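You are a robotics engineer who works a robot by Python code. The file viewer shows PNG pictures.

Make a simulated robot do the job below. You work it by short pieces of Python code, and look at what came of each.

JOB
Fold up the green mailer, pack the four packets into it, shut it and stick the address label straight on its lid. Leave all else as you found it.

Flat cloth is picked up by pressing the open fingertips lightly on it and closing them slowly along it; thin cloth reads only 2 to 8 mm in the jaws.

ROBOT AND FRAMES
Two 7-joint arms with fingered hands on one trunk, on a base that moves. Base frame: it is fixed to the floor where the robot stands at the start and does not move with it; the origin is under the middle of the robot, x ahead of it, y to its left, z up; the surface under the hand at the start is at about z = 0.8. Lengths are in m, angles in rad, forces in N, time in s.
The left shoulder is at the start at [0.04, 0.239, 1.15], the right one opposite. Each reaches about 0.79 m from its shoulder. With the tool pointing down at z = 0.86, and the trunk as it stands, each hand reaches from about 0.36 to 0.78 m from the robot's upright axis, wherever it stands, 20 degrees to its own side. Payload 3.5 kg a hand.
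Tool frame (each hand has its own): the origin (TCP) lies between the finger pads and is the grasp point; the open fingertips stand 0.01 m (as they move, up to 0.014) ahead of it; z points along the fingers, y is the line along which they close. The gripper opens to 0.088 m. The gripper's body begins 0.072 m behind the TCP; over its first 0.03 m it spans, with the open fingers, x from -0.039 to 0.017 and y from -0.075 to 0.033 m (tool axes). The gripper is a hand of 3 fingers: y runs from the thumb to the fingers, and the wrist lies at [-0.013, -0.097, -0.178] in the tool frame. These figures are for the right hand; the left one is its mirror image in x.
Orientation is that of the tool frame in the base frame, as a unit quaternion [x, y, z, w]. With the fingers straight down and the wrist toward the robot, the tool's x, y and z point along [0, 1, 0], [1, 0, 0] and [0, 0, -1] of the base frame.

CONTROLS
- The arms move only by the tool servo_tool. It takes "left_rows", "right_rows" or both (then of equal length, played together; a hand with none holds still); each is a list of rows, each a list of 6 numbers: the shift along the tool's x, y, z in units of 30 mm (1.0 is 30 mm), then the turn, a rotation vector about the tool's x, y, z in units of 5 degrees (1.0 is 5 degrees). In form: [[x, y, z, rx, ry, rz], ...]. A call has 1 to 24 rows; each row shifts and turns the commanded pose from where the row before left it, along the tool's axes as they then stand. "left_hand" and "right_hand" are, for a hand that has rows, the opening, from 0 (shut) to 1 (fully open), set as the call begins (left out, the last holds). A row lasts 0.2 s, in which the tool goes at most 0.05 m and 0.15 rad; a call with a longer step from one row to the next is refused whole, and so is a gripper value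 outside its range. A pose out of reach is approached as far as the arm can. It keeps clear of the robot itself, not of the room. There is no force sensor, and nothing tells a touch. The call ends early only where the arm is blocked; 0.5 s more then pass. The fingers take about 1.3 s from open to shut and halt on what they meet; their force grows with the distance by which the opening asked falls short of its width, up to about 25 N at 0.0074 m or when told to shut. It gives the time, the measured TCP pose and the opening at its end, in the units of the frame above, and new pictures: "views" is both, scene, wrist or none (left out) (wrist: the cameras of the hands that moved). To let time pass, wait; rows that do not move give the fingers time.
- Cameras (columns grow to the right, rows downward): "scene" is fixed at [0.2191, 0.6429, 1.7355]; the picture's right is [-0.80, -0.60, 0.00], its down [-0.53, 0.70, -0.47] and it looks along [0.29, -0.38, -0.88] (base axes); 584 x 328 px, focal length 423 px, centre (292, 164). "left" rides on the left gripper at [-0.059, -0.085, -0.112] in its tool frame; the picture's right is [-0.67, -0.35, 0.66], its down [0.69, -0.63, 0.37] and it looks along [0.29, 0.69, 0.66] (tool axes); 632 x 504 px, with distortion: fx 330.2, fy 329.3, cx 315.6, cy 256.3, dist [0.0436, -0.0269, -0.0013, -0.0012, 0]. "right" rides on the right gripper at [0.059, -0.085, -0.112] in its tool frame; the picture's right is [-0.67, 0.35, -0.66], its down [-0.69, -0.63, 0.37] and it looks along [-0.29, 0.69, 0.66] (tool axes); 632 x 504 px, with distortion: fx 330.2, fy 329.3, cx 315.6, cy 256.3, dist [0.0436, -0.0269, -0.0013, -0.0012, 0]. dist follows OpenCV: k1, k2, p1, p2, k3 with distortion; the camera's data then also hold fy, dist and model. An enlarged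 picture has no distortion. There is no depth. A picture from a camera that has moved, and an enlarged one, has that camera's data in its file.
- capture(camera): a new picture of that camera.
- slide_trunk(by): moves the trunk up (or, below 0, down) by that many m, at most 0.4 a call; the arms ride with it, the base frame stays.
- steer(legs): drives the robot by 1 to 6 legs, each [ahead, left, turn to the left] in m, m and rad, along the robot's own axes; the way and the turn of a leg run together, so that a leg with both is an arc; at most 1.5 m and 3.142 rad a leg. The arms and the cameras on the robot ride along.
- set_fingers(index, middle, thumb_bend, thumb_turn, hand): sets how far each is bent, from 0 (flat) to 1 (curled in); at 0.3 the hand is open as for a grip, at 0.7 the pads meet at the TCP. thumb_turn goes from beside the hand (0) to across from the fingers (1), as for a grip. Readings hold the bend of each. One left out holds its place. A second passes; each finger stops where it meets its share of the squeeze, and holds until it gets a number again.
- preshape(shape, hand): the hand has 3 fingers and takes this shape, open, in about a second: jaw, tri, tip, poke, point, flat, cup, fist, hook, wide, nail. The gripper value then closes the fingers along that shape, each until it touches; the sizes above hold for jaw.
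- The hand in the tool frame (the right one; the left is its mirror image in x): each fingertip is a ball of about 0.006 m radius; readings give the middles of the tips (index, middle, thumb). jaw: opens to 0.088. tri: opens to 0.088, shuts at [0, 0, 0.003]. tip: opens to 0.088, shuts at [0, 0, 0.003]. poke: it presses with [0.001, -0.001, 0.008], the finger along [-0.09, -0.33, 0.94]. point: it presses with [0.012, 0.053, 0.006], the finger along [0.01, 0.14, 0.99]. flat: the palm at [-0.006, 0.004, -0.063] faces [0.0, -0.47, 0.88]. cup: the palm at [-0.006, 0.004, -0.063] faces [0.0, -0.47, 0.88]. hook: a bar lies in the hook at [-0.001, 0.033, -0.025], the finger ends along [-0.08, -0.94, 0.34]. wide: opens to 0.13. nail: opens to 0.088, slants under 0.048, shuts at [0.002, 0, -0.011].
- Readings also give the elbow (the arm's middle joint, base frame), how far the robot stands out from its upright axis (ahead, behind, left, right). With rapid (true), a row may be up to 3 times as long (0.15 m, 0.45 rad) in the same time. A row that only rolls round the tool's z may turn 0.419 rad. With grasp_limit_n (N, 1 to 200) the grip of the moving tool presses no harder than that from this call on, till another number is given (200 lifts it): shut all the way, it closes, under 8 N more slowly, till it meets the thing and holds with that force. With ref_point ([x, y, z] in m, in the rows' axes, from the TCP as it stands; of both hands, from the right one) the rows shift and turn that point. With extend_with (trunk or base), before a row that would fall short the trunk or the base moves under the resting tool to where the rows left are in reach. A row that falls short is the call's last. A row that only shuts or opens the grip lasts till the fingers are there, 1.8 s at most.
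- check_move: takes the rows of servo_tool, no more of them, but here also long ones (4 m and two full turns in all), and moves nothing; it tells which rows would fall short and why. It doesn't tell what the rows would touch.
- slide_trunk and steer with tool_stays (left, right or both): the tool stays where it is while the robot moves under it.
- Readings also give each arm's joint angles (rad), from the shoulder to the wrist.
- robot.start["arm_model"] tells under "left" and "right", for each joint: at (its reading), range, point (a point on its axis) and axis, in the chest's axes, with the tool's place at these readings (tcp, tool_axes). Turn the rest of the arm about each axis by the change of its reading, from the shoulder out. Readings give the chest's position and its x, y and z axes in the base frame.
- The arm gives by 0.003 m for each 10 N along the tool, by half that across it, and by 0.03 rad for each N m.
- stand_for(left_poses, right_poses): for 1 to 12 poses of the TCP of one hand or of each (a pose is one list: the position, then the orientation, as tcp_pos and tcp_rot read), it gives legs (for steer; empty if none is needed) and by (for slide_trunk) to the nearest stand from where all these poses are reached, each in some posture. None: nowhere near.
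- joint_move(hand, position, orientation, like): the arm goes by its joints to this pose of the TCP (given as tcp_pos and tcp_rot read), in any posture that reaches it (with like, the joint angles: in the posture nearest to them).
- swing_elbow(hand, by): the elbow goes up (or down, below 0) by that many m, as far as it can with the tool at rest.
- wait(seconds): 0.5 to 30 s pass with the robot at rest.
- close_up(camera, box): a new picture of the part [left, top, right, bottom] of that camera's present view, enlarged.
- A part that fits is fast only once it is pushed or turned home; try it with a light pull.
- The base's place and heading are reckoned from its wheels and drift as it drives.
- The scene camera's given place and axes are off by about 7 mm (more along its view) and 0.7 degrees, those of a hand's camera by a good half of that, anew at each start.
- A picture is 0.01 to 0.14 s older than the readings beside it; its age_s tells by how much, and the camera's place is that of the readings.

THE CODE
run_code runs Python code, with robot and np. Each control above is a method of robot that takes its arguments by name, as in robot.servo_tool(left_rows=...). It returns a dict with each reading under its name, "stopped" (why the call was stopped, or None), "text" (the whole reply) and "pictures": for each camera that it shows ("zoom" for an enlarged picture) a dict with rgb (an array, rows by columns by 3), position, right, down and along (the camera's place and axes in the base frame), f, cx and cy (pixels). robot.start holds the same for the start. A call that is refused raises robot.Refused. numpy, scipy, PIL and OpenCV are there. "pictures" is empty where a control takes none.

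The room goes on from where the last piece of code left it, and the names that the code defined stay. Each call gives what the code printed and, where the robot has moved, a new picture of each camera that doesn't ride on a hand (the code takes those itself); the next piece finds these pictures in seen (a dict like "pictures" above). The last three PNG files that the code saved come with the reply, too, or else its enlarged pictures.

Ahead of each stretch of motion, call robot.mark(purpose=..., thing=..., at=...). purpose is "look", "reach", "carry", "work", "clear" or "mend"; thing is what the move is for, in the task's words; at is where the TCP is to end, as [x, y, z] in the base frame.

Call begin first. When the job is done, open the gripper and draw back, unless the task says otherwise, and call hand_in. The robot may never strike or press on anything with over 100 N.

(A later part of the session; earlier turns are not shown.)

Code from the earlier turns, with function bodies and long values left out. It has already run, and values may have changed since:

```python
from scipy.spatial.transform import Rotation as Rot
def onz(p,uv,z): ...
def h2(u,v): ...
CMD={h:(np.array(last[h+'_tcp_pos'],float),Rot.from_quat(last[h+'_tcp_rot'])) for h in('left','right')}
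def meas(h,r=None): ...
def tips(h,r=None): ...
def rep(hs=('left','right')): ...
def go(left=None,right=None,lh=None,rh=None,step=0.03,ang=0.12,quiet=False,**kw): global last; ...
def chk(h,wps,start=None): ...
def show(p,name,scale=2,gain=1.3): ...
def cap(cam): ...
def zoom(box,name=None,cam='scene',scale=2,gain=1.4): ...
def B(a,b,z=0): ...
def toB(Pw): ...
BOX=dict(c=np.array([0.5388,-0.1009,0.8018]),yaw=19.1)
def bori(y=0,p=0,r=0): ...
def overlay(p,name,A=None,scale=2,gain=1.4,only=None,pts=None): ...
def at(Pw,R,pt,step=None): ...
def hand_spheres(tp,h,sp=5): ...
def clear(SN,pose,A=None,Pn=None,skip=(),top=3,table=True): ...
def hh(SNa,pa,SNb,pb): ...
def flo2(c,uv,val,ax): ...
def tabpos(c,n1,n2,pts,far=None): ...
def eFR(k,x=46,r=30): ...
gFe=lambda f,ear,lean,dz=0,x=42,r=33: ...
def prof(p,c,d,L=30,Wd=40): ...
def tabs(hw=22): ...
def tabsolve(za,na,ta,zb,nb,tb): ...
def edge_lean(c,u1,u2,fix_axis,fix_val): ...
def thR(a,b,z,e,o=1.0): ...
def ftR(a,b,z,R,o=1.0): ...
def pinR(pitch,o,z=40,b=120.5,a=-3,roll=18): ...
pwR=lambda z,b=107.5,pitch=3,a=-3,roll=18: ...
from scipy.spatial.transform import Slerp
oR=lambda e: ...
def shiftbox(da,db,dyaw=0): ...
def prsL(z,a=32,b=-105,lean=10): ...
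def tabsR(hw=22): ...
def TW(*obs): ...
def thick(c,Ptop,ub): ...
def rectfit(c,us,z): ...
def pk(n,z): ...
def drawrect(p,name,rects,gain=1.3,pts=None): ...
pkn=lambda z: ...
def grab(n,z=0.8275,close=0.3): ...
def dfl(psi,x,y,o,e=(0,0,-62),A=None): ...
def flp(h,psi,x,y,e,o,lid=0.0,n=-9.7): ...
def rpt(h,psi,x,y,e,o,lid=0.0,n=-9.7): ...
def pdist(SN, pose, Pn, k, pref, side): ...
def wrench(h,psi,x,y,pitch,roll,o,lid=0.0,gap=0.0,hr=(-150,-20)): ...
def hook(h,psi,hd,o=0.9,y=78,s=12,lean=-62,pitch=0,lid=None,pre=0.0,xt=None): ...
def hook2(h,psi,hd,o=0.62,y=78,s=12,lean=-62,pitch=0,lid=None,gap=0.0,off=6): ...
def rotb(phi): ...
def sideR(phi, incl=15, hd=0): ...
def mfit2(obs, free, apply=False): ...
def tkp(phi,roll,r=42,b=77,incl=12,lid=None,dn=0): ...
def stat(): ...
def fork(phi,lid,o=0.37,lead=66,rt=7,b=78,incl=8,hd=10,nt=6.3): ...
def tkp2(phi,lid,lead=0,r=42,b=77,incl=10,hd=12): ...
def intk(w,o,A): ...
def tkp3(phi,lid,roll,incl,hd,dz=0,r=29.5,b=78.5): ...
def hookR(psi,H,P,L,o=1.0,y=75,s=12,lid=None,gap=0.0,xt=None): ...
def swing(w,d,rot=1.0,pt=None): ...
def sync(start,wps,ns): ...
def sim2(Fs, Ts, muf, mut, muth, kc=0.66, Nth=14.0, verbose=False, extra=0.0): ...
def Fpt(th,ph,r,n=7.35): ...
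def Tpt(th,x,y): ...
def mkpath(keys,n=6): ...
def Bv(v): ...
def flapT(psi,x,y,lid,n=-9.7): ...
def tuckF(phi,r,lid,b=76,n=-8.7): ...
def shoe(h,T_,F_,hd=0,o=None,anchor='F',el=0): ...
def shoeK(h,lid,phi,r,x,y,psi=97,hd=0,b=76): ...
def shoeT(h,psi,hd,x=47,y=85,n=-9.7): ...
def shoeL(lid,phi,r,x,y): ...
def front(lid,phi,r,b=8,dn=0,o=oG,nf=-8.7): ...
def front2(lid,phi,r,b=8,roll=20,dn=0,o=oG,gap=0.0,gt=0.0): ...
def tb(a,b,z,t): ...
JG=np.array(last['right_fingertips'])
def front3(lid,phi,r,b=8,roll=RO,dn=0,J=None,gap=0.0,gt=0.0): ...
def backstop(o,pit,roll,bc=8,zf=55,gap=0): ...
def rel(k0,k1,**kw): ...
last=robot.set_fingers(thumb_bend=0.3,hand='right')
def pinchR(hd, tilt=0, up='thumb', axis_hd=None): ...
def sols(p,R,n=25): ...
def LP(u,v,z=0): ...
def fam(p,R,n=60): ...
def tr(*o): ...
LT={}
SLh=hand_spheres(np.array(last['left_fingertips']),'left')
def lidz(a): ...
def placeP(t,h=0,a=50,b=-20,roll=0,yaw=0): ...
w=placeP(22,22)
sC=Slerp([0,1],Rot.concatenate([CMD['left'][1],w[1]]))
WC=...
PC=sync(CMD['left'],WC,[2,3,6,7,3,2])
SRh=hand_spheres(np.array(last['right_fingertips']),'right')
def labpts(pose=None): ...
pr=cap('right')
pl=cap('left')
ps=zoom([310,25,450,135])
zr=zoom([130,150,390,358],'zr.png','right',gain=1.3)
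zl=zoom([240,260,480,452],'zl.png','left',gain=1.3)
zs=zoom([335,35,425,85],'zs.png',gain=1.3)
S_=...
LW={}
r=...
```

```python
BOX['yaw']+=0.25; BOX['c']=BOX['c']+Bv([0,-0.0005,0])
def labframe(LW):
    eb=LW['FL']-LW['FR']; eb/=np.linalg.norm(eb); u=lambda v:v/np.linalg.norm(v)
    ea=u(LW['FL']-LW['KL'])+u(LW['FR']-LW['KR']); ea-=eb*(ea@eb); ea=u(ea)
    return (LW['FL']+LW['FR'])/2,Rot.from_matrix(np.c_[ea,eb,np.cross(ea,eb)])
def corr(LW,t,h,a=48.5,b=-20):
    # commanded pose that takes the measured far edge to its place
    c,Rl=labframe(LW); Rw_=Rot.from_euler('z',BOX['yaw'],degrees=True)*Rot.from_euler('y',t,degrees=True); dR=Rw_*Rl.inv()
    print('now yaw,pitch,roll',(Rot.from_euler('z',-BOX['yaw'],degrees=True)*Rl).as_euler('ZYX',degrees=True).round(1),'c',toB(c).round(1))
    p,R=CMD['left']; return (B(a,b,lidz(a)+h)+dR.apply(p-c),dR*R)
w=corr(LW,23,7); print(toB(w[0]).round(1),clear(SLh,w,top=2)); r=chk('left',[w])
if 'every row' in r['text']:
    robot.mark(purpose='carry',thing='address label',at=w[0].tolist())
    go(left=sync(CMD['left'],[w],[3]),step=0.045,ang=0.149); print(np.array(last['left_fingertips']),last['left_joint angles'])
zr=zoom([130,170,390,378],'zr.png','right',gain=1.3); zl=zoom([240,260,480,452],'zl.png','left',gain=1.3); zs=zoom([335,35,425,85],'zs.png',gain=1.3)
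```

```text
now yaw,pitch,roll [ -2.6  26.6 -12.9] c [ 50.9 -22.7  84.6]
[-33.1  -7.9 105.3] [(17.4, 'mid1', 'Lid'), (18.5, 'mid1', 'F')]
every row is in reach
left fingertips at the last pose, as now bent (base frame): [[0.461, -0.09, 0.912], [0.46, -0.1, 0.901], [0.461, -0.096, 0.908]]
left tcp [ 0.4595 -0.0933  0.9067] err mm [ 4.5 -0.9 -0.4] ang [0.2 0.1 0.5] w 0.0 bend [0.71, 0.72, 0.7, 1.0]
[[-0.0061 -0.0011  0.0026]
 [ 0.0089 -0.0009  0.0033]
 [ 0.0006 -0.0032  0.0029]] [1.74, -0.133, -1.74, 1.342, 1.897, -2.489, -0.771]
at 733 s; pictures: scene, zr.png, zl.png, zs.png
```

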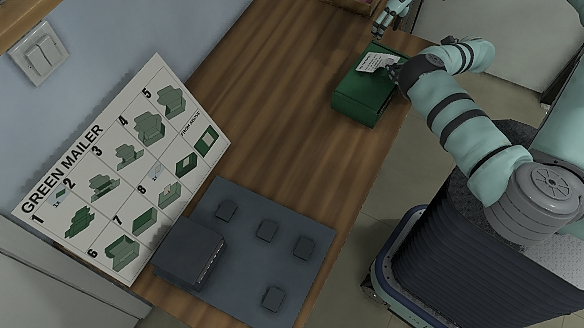

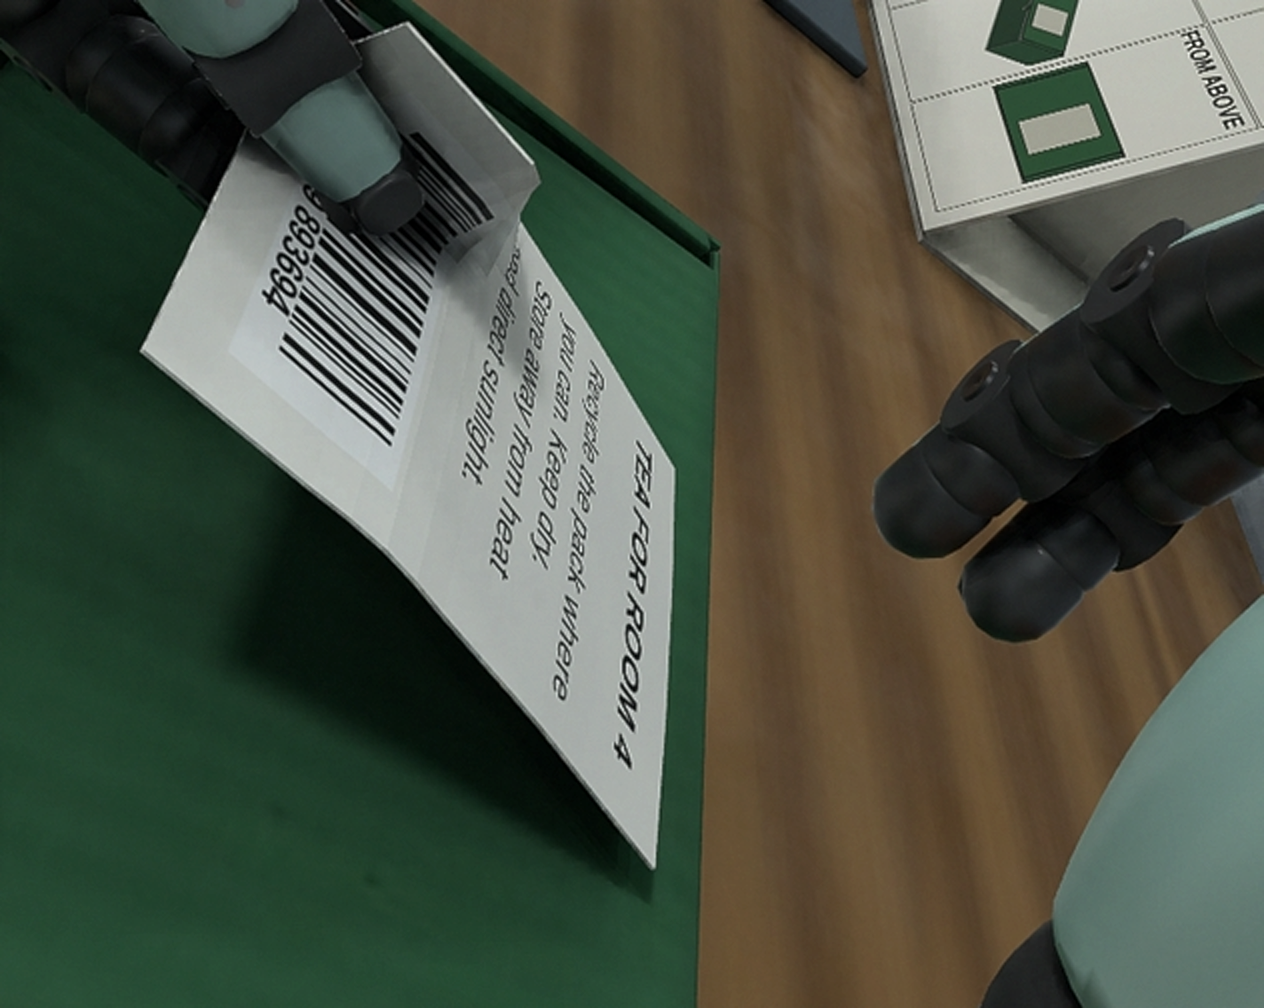

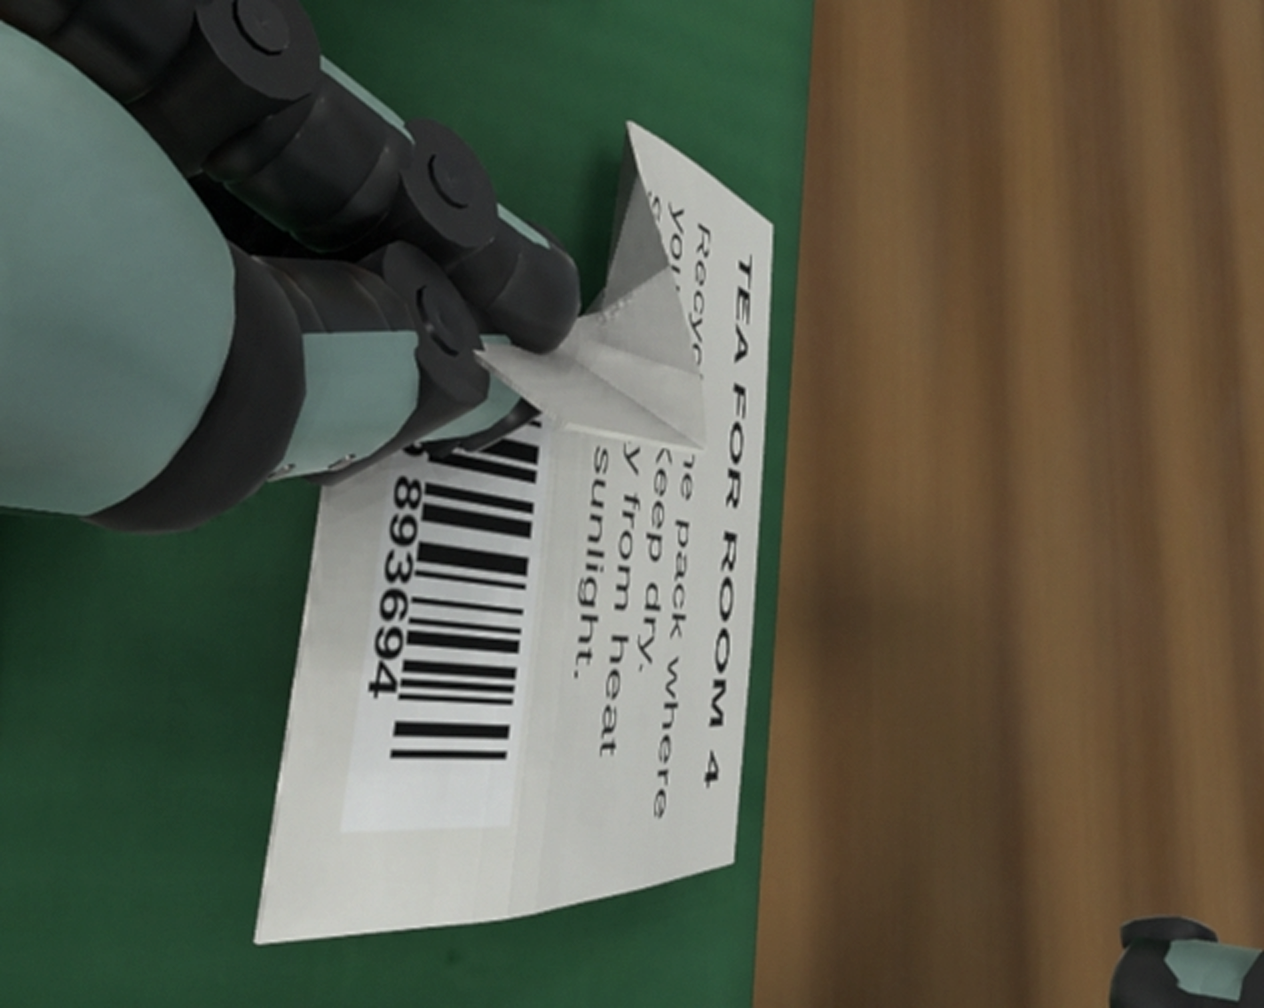

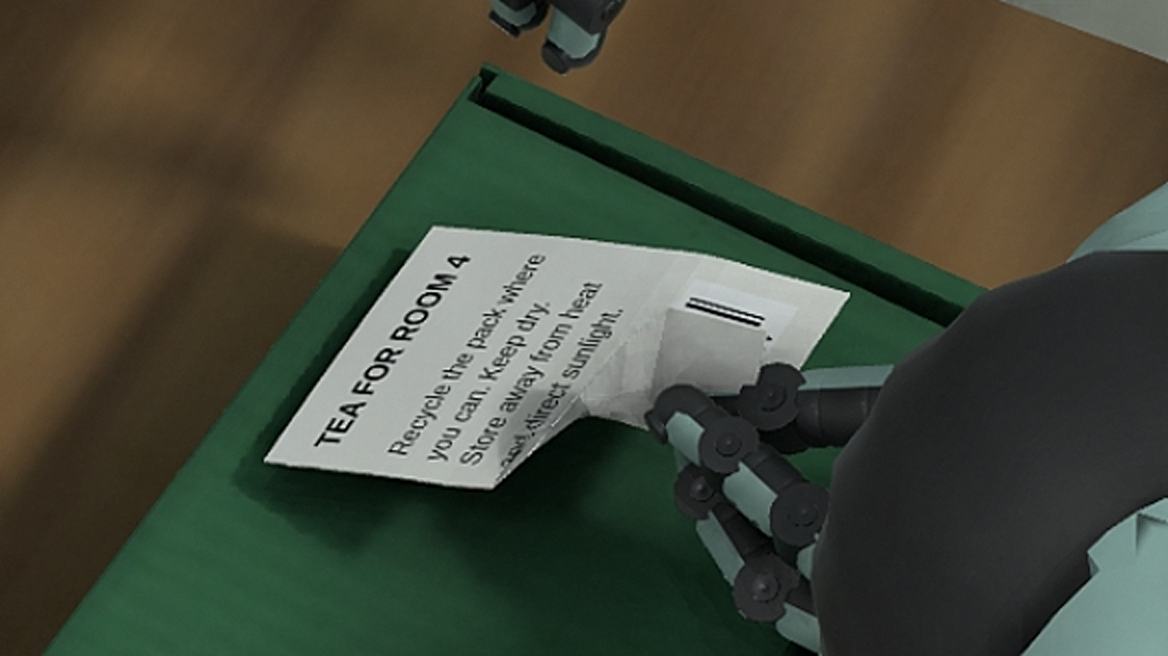

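```python
S_={'FR':((434,226),(656,869),(734,863)),'FL':((263,461),(675,467),(773,225)),'NR':((851,293),(141,350),(255,943)),'KL':((494,489),None,(628,122)),'KR':((695,253),(385,552),(520,916))}
LW={}
for k,(s,r,l) in S_.items():
    o=[(zs,s),(zl,l)]+([(zr,r)] if r else []); X,e=tr(*o); LW[k]=X; print(k,toB(X).round(1),e, '| l+r',toB(tr((zl,l),(zr,r))[0]).round(1) if r else '', '| s+l',toB(tr((zl,l),(zs,s))[0]).round(1))
for nm,c,us in (('scene',zs,[(470,85),(45,652)]),('left',zl,[(815,2),(752,1000)]),('right',zr,[(720,270),(696,1000)])):
    print('back edge',nm,[toB(onz(c,h2(*u),B(0,0,67.3)[2])).round(1) for u in us])
wL=corr(LW,21,0.0); print(toB(wL[0]).round(1),clear(SLh,wL,top=2))
oP=0.5; JP=JG.copy(); JP[:2,1]-=0.0026; JP[2,1]+=0.0026; SP=hand_spheres(JP,'right')
RP=bori(90,0,0)
wP=at(B(40,-20-28.5,lidz(40)+7),RP,JP[2])[:2]; print(toB(wP[0]+wP[1].apply(JP)).round(1),hh(SP,wP,SLh,wL))
r=chk('right',[(wP[0]+[0.004,0,0.03],RP),wP])
```

```text
FR [ 49.4 -56.9  73.2] [0.4 1.2 1.3] | l+r [ 49.1 -57.3  73.8] | s+l [ 49.7 -57.7  71.8]
FL [49.  19.1 73.1] [0.6 1.1 1.4] | l+r [48.3 18.3 74.1] | s+l [49.1 18.6 71.8]
NR [-39.6 -57.9 104.6] [0.4 1.  1.3] | l+r [-39.6 -58.2 104.9] | s+l [-39.6 -58.8 103.2]
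KL [ 0.3 17.3 93.1] [0.4 0.4] | l+r  | s+l [ 0.3 17.3 93.1]
KR [ -7.2 -57.2  97.6] [0.7 0.9 0.6] | l+r [ -8.1 -57.8  98.6] | s+l [ -6.2 -58.3  95.9]
back edge scene [array([  63.6, -102.1,   67.3]), array([63.3, 83.2, 67.3])]
back edge left [array([60.4, 53.9, 67.3]), array([ 59.6, -73.3,  67.3])]
back edge right [array([64.3, 97.4, 67.3]), array([ 63.7, -66.6,  67.3])]
now yaw,pitch,roll [ 0.3 22.8 -0.1] c [ 49.2 -18.9  73.2]
[-34.7  -8.5  97. ] [(9.1, 'mid1', 'Lid'), (10.4, 'mid1', 'F')]
[[ 34.7   8.5  73.2]
 [ 48.6   8.3  73.5]
 [ 40.  -48.5  74.1]] (58.9, 'idx1', 'idx3')
every row is in reach
right fingertips at the last pose, as now bent (base frame): [[0.523, -0.068, 0.876], [0.537, -0.066, 0.876], [0.537, -0.148, 0.878]]
at 733 s; pictures: scene
```

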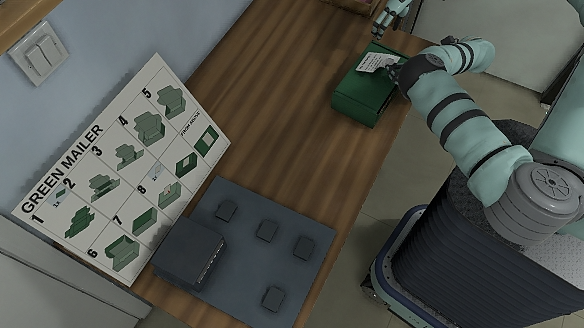

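```python
wL=corr(LW,21.5,-0.3,a=48.3,b=-20)
RP=bori(98.6,0,0); ax=RP.apply(JP[1]-JP[2]); ax/=np.linalg.norm(ax); RP=Rot.from_rotvec(ax*np.radians(12))*RP
wP=at(B(42,-20-28.5,lidz(42)+7),RP,JP[2])[:2]; print(toB(wP[0]+wP[1].apply(JP)).round(1),hh(SP,wP,SLh,wL))
hov=(wP[0]+[0,0,0.010],RP)
PR=sync(CMD['right'],[(wP[0]+Bv([-0.002,-0.012,0.032]),RP),hov],[4,2])
r=chk('right',PR+[wP])
if 'every row' in r['text']:
    robot.mark(purpose='carry',thing='address label',at=wL[0].tolist())
    go(left=sync(CMD['left'],[wL],[3]),right=PR,rh=oP,step=0.045,ang=0.149)
    print(np.array(last['right_fingertips']),toB(tips('right')).round(1))
zl=zoom([240,260,480,452],'zl.png','left',gain=1.3); zs=zoom([335,35,425,85],'zs.png',gain=1.3); pr=cap('right'); show(pr,'r.png',2,1.3)
```

```text
now yaw,pitch,roll [ 0.3 22.8 -0.1] c [ 49.2 -18.9  73.2]
[[ 28.5   7.1  76.2]
 [ 42.    8.9  73.6]
 [ 42.  -48.5  74.2]] (54.4, 'idx2', 'idx3')
every row is in reach
right fingertips at the last pose, as now bent (base frame): [[0.516, -0.07, 0.879], [0.529, -0.066, 0.876], [0.543, -0.147, 0.876]]
left tcp [ 0.4555 -0.0936  0.8992] err mm [ 2.  -0.5 -0. ] ang [-0.1  0.2  0.3] w 0.0 bend [0.71, 0.72, 0.7, 1.0]
right tcp [ 0.5283 -0.0984  0.8893] err mm [ 1.3  0.8 -0.2] ang [ 0.3  0.1 -0. ] w 0.0441 bend [0.5, 0.5, 0.5, 1.0]
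[[ 0.0049  0.028   0.004 ]
 [-0.0098  0.028   0.0025]
 [ 0.0001 -0.0288  0.0034]] [[ 30.    7.9  85.6]
 [ 44.6  10.1  84.1]
 [ 43.  -47.6  83.1]]
at 735 s; pictures: scene, zl.png, zs.png, r.png
```

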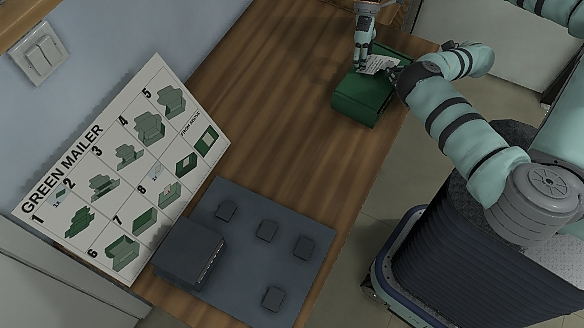

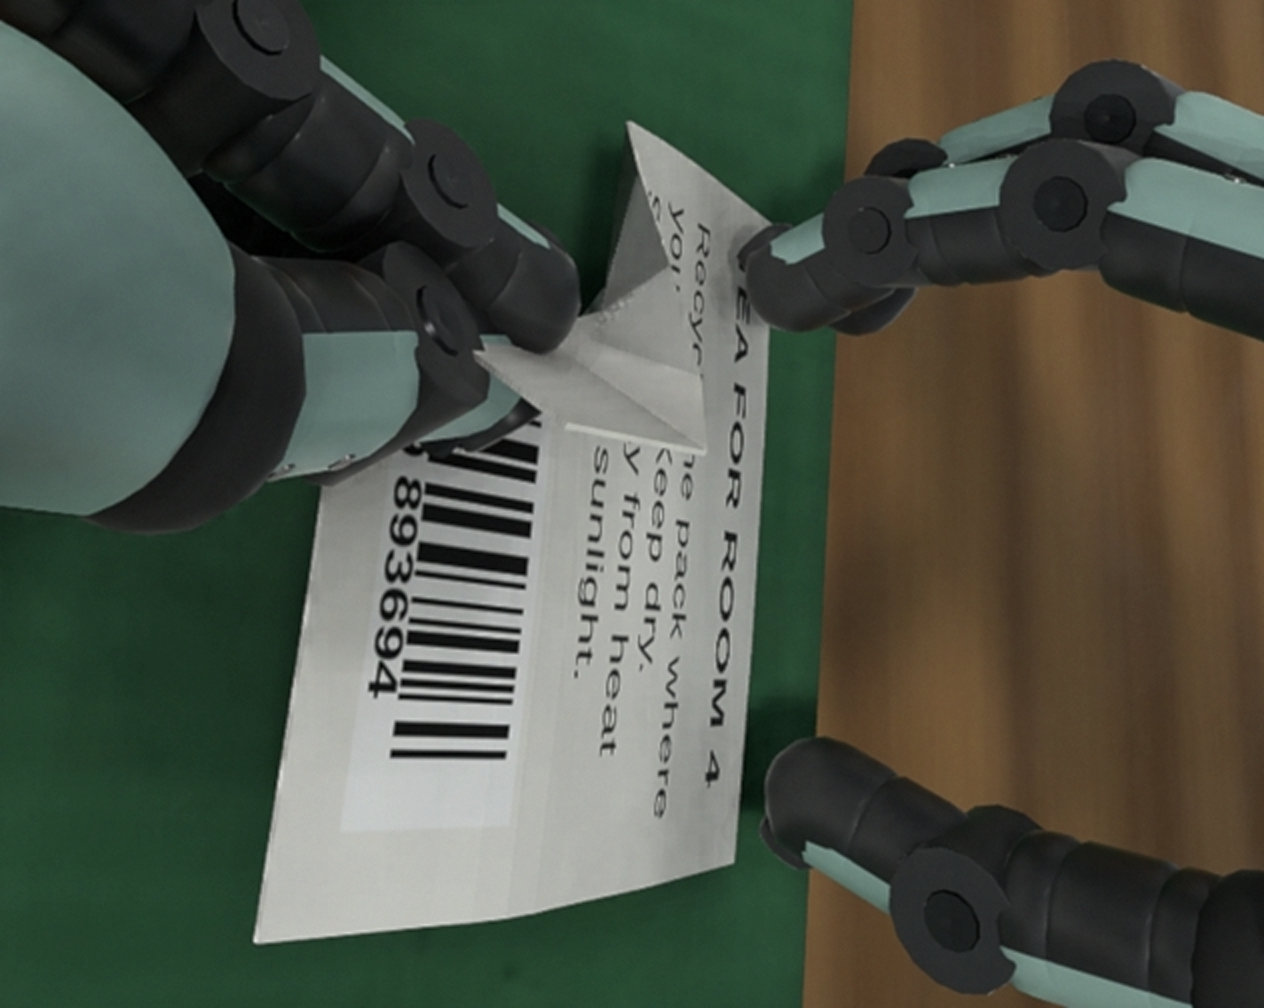

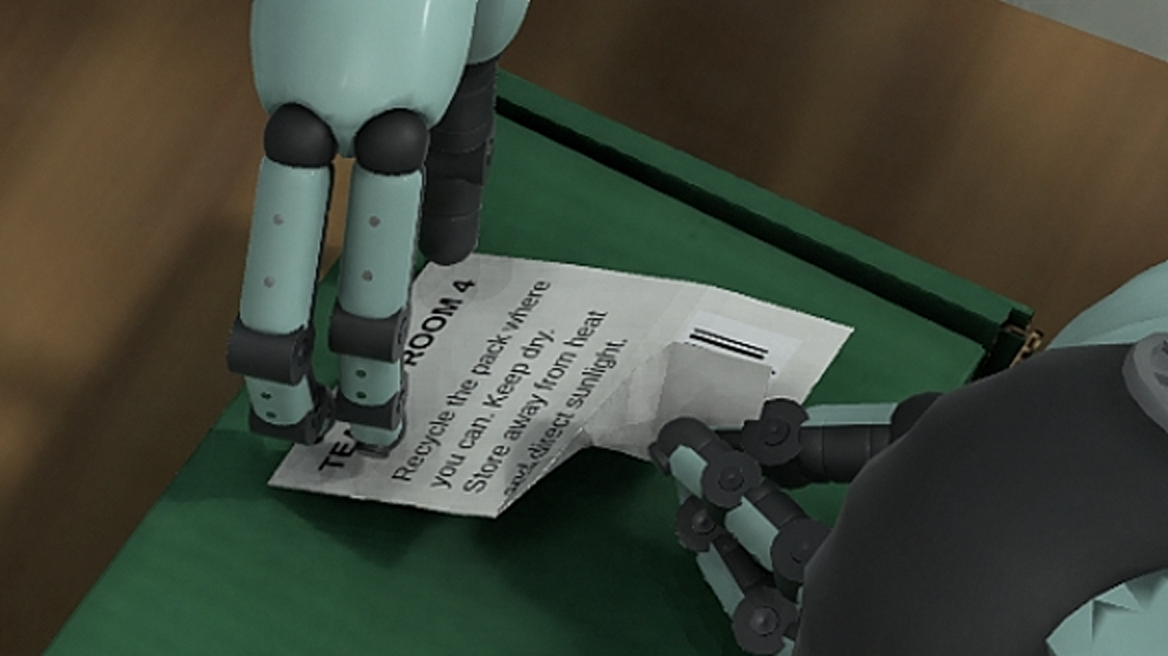

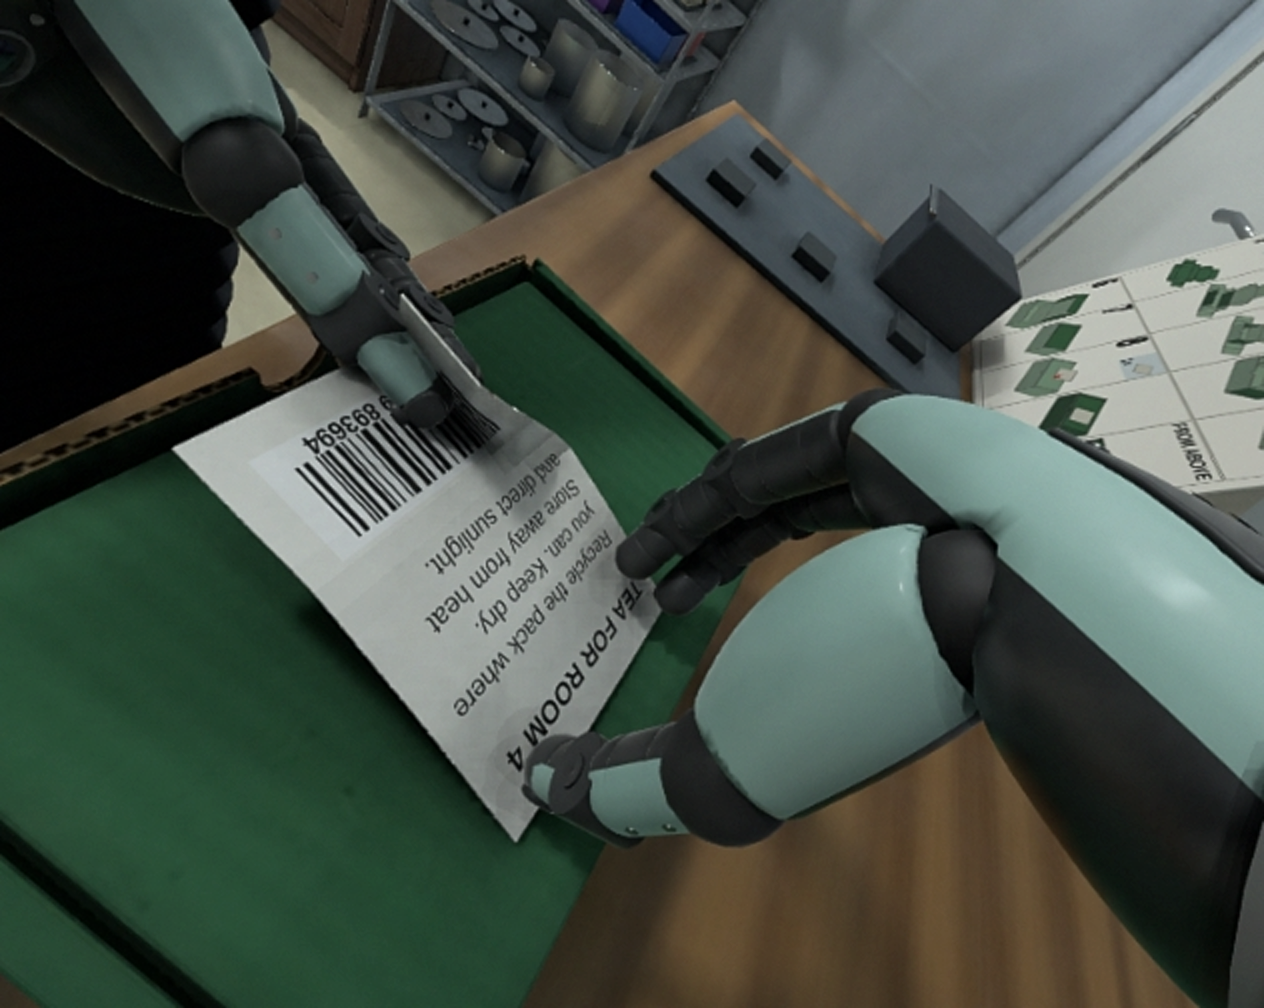

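```python
FRw=tr((zl,(734,863)),(pr,(517,841)))[0]; FLw=tr((zl,(773,225)),(zs,(268,484)))[0]; print(toB(FRw).round(1),toB(FLw).round(1),toB(onz(pr,h2(517,841),B(0,0,67.8)[2])).round(1),toB(onz(zs,h2(268,484),B(0,0,67.8)[2])).round(1))
print('back edge right',[toB(onz(pr,h2(*u),B(0,0,67.3)[2])).round(1) for u in [(745,578),(690,677),(600,853),(525,1000)]])
wL2=(wL[0]+Bv([0.002,0,-0.0015]),wL[1])
wP2=(wP[0]+Bv([-0.003,-0.001,-0.0018]),RP)
robot.mark(purpose='work',thing='address label',at=wP2[0].tolist())
go(left=sync(CMD['left'],[wL2],[3]),right=sync(CMD['right'],[wP2],[3]),step=0.045,ang=0.149)
print(np.array(last['right_fingertips']),toB(tips('right')).round(1))
zl=zoom([240,260,480,452],'zl.png','left',gain=1.3); zs=zoom([335,35,425,85],'zs.png',gain=1.3); pr=cap('right'); show(pr,'r.png',2,1.3)
```

```text
[ 46.1 -57.2  68.9] [47.3 18.8 67.1] [ 46.3 -56.8  67.8] [46.3 20.3 67.8]
back edge right [array([63.8, 50.2, 67.3]), array([62.7,  4.3, 67.3]), array([ 62.8, -47.5,  67.3]), array([ 62.9, -75.9,  67.3])]
left tcp [ 0.4563 -0.0939  0.8974] err mm [ 0.8 -0.9 -0.3] ang [0.  0.2 0.4] w 0.0 bend [0.71, 0.72, 0.7, 1.0]
right tcp [ 0.524  -0.0998  0.879 ] err mm [-0.1  0.6  1.3] ang [ 0.2 -0.  -0.1] w 0.0441 bend [0.5, 0.5, 0.5, 1.0]
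[[ 0.0049  0.028   0.004 ]
 [-0.0098  0.028   0.0025]
 [ 0.0008 -0.0285  0.0024]] [[ 25.7   6.8  75.2]
 [ 40.2   9.   73.7]
 [ 38.  -48.5  74. ]]
at 736 s; pictures: scene, zl.png, zs.png, r.png
```

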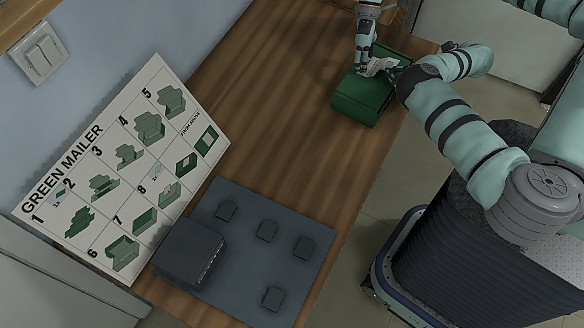

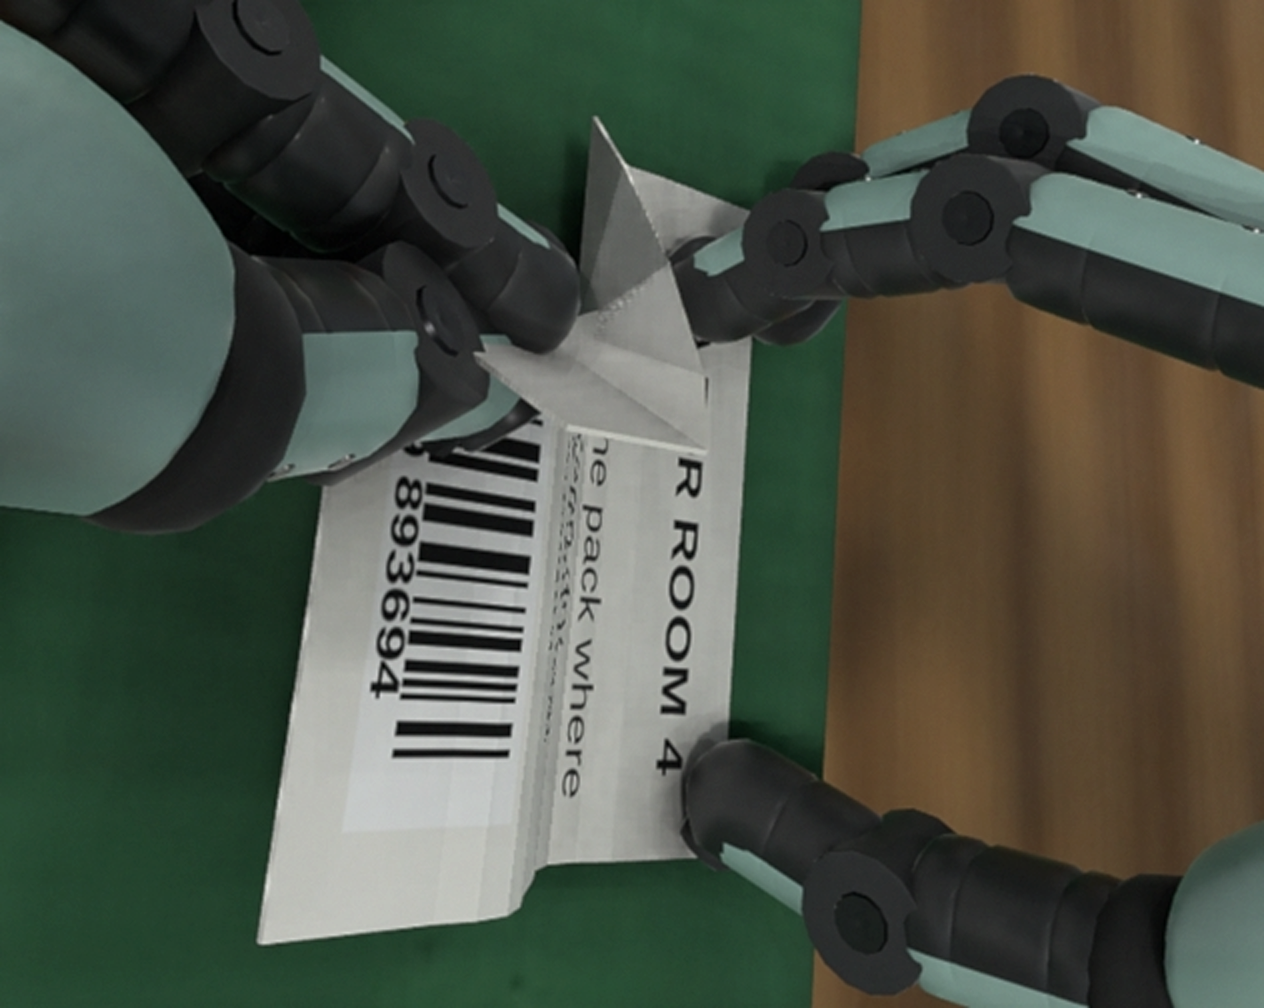

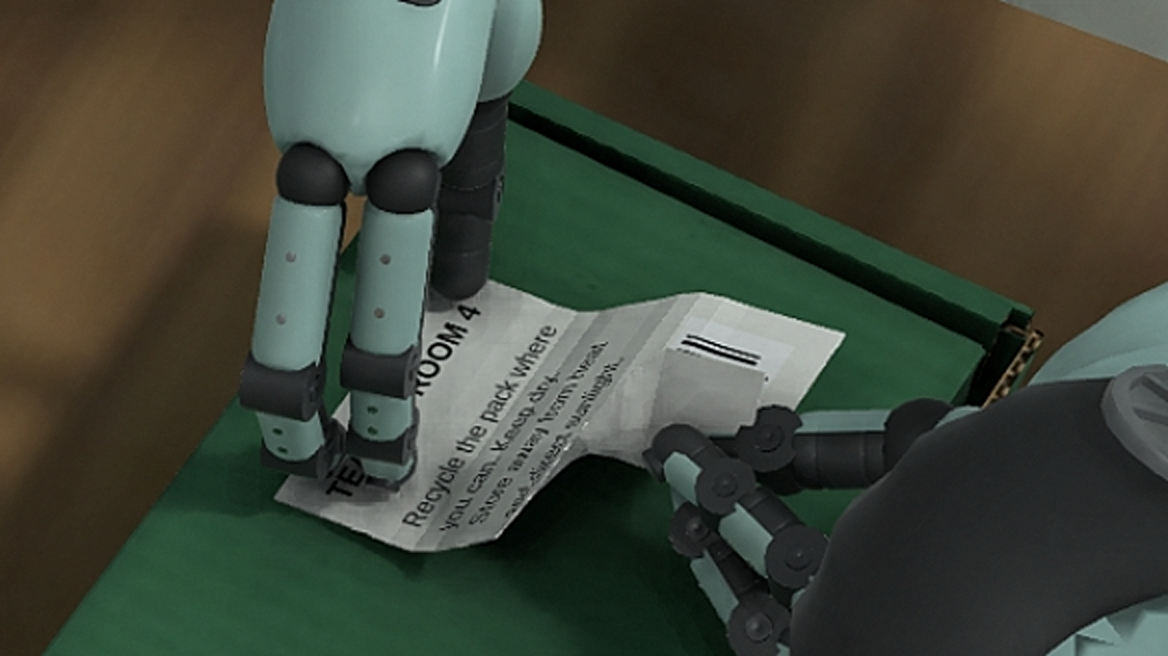

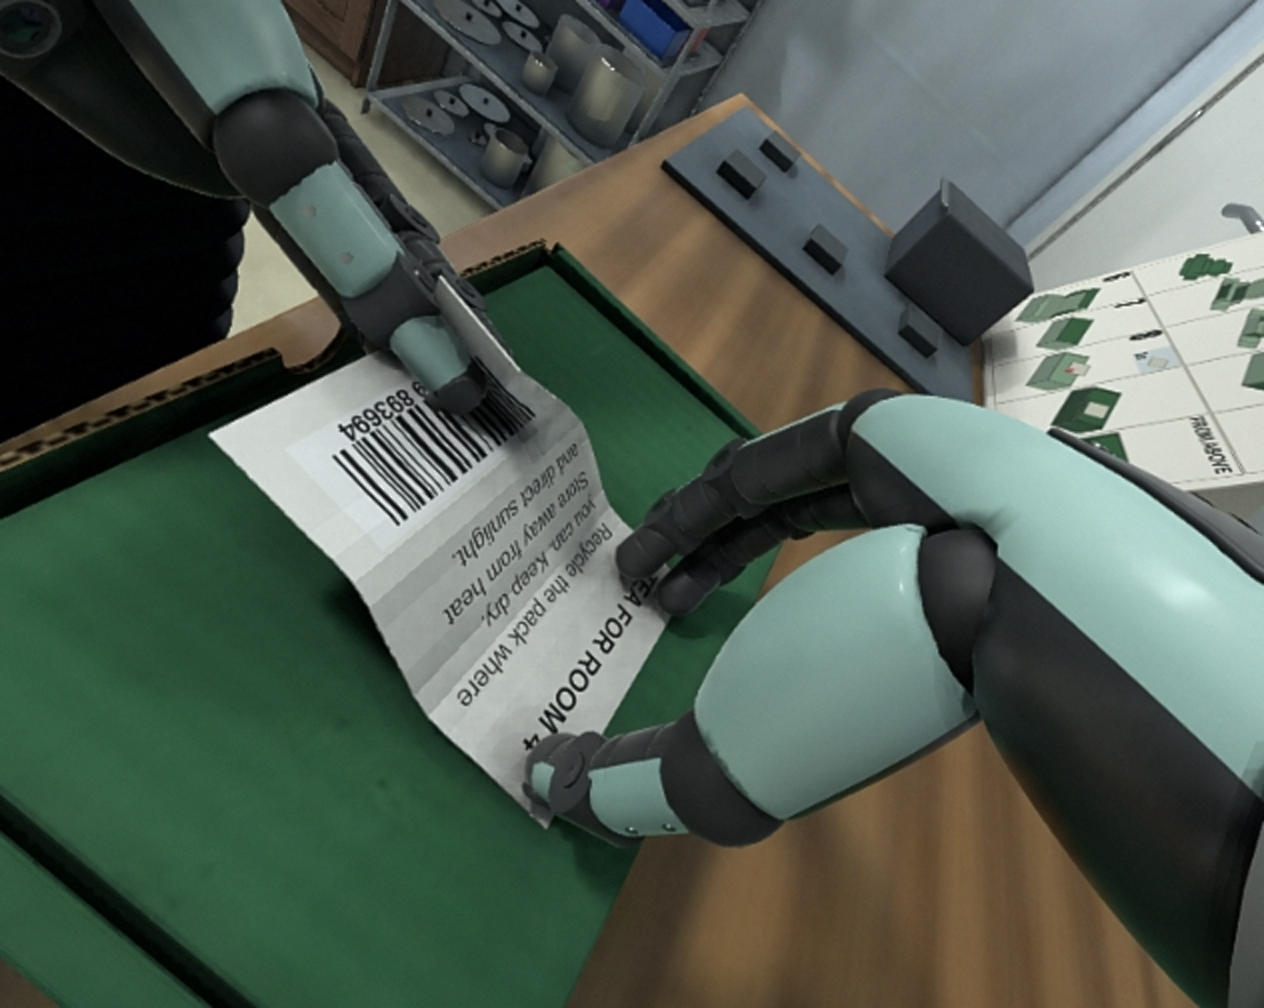

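```python
zz=B(0,0,67.8)[2]
print('FR',toB(onz(pr,h2(547,828),zz)).round(1),'FL',toB(onz(zs,h2(274,497),zz)).round(1),'edge left cam',[toB(onz(zl,h2(*u),zz)).round(1) for u in [(750,345),(728,720),(862,2),(813,1000)]])
w=(wL2[0]+Bv([-0.001,0,0.002]),wL2[1])
robot.mark(purpose='clear',thing='address label',at=w[0].tolist())
go(left=[w,w,w],lh=0.13,step=0.045,ang=0.149); print(np.array(last['left_fingertips']),toB(tips('left')).round(1))
zl=zoom([240,260,480,452],'zl.png','left',gain=1.3); zs=zoom([335,35,425,85],'zs.png',gain=1.3); pr=cap('right'); show(pr,'r.png',2,1.3)
```

```text
FR [ 43.9 -57.4  67.8] FL [43.6 22.6 67.8] edge left cam [array([42.3,  2.5, 67.8]), array([ 42.8, -41.2,  67.8]), array([61.3, 53.7, 67.8]), array([ 61.3, -71. ,  67.8])]
left tcp [ 0.4562 -0.0948  0.8994] err mm [ 1.7 -1.7 -0.3] ang [-0.1  0.2  0.3] w 0.0154 bend [0.66, 0.65, 0.61, 1.0]
[[-0.0072  0.0121  0.003 ]
 [ 0.0098  0.0123  0.003 ]
 [ 0.0001 -0.0154  0.0018]] [[-28.7   3.3  94.8]
 [-31.2  -7.5  81.9]
 [-29.4 -22.3 107.2]]
at 738 s; pictures: scene, zl.png, zs.png, r.png
```

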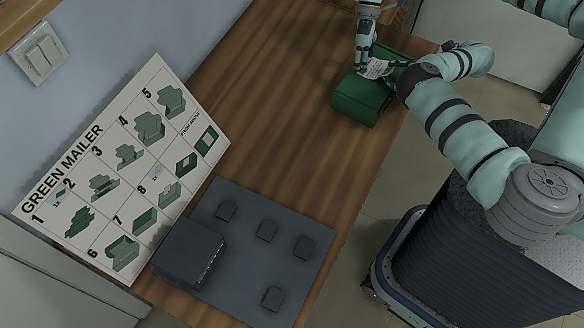

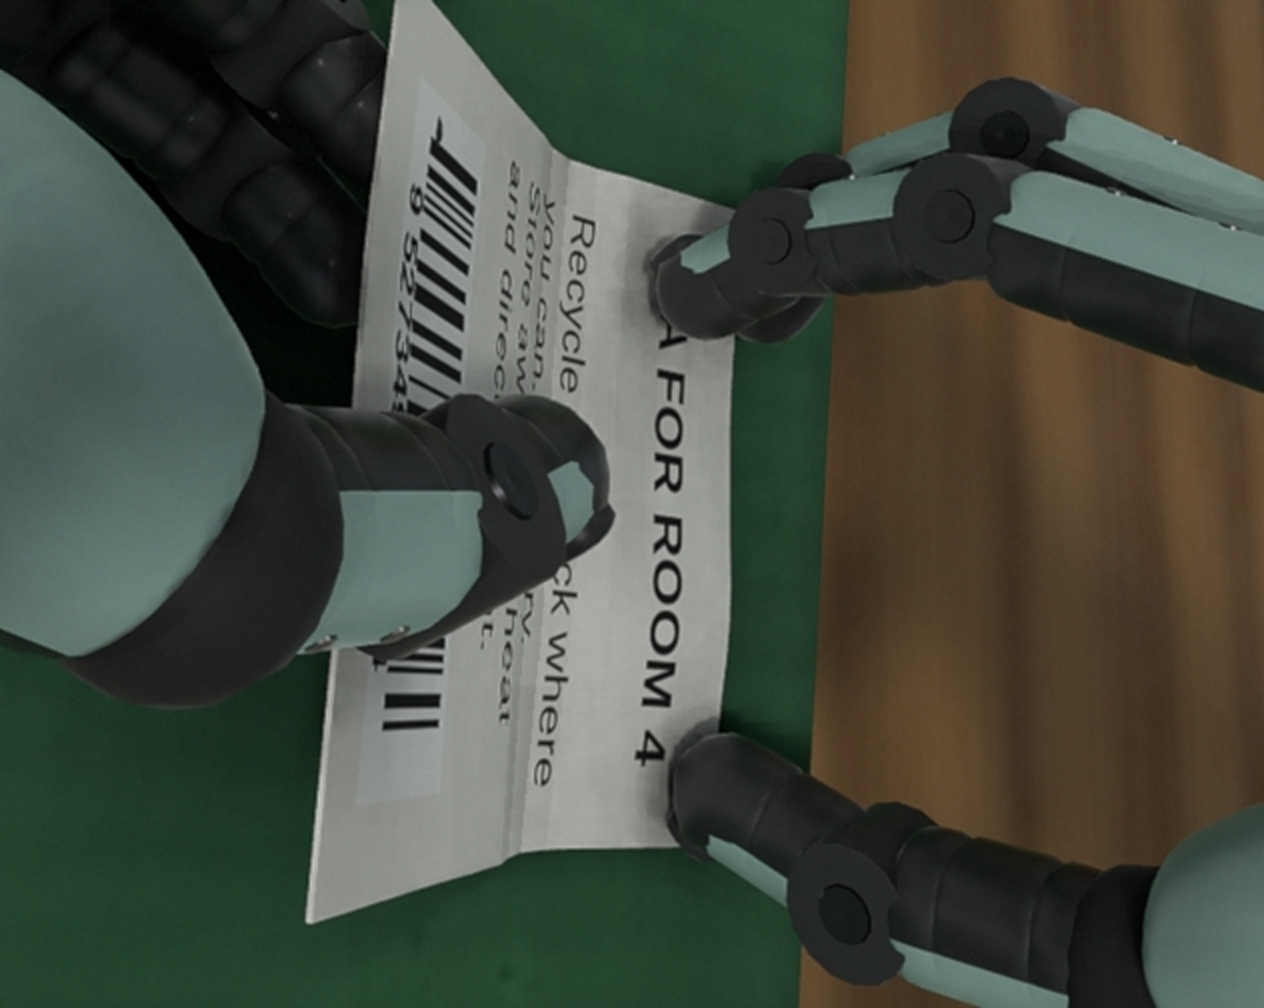

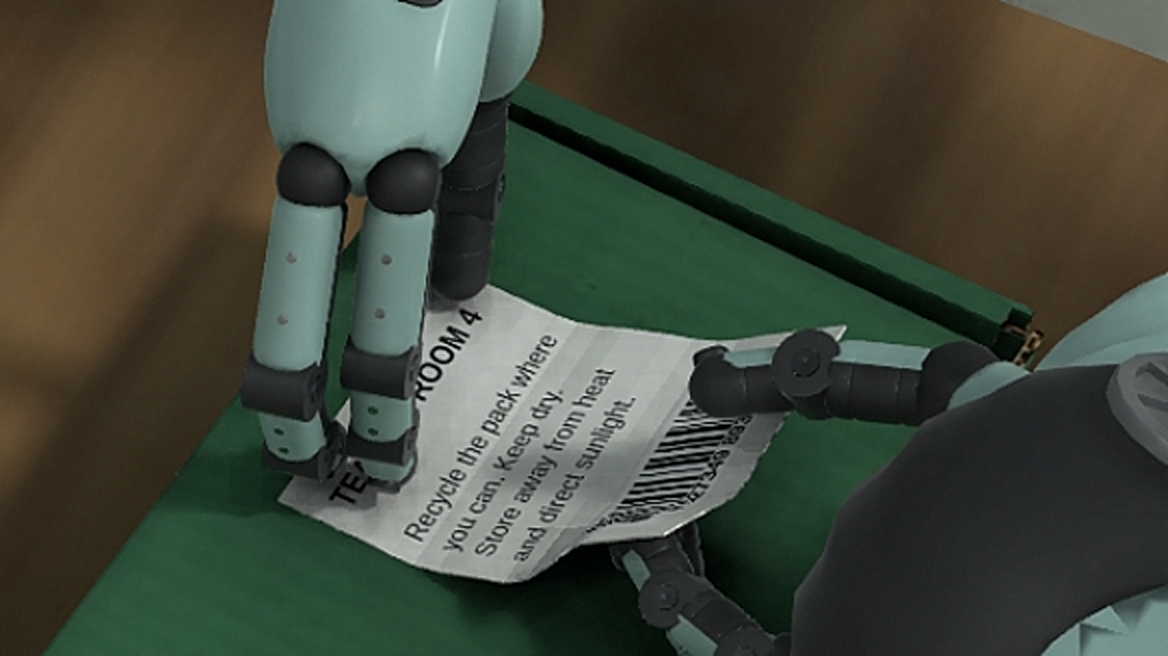

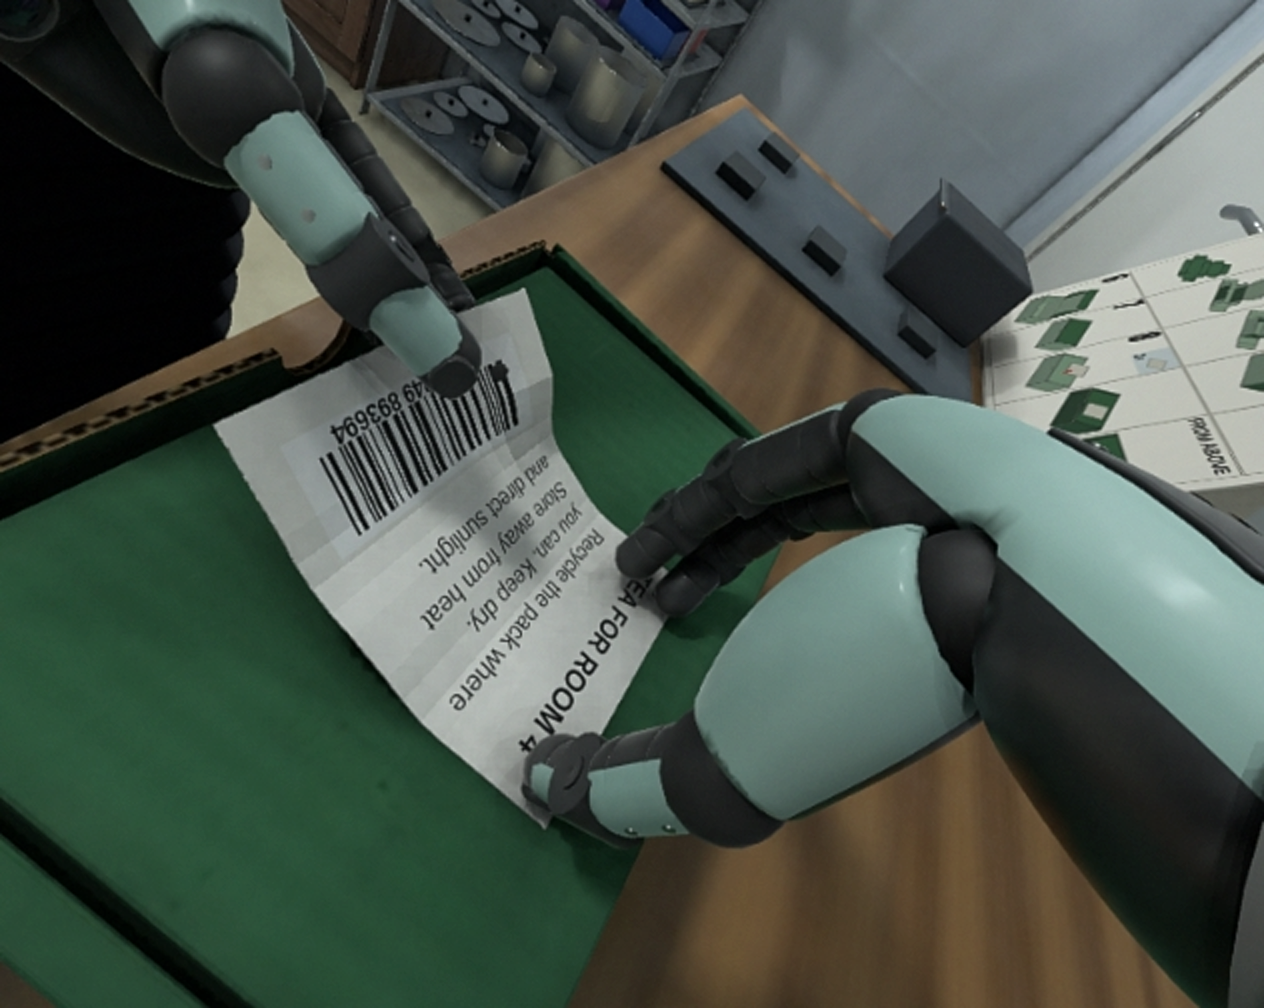

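```python
p,R=CMD['left']; SLo=hand_spheres(np.array(last['left_fingertips']),'left')
w1=(p+Bv([-0.022,0.002,0.003]),R); w2=(p+Bv([-0.045,0.015,0.016]),R)
print([clear(SLo,w,top=1) for w in ((p,R),w1,w2)]); r=chk('left',[w1,w2])
if 'every row' in r['text']:
    robot.mark(purpose='clear',thing='address label',at=w2[0].tolist())
    go(left=sync(CMD['left'],[w1,w2],[3,2]),step=0.045,ang=0.149)
zl=zoom([240,220,520,444],'zl.png','left',gain=1.3); zs=zoom([335,35,425,85],'zs.png',gain=1.3); pr=cap('right'); show(pr,'r.png',2,1.3)
```

```text
[[(1.5, 'mid1', 'F')], [(8.3, 'mid2', 'F')], [(27.7, 'mid2', 'F')]]
every row is in reach
left fingertips at the last pose, as now bent (base frame): [[0.412, -0.067, 0.906], [0.413, -0.078, 0.899], [0.415, -0.094, 0.925]]
left tcp [ 0.4088 -0.0823  0.9174] err mm [ 0.2 -1.   1.7] ang [-0.   0.1  0.3] w 0.0183 bend [0.63, 0.62, 0.62, 1.0]
at 740 s; pictures: scene, zl.png, zs.png, r.png
```

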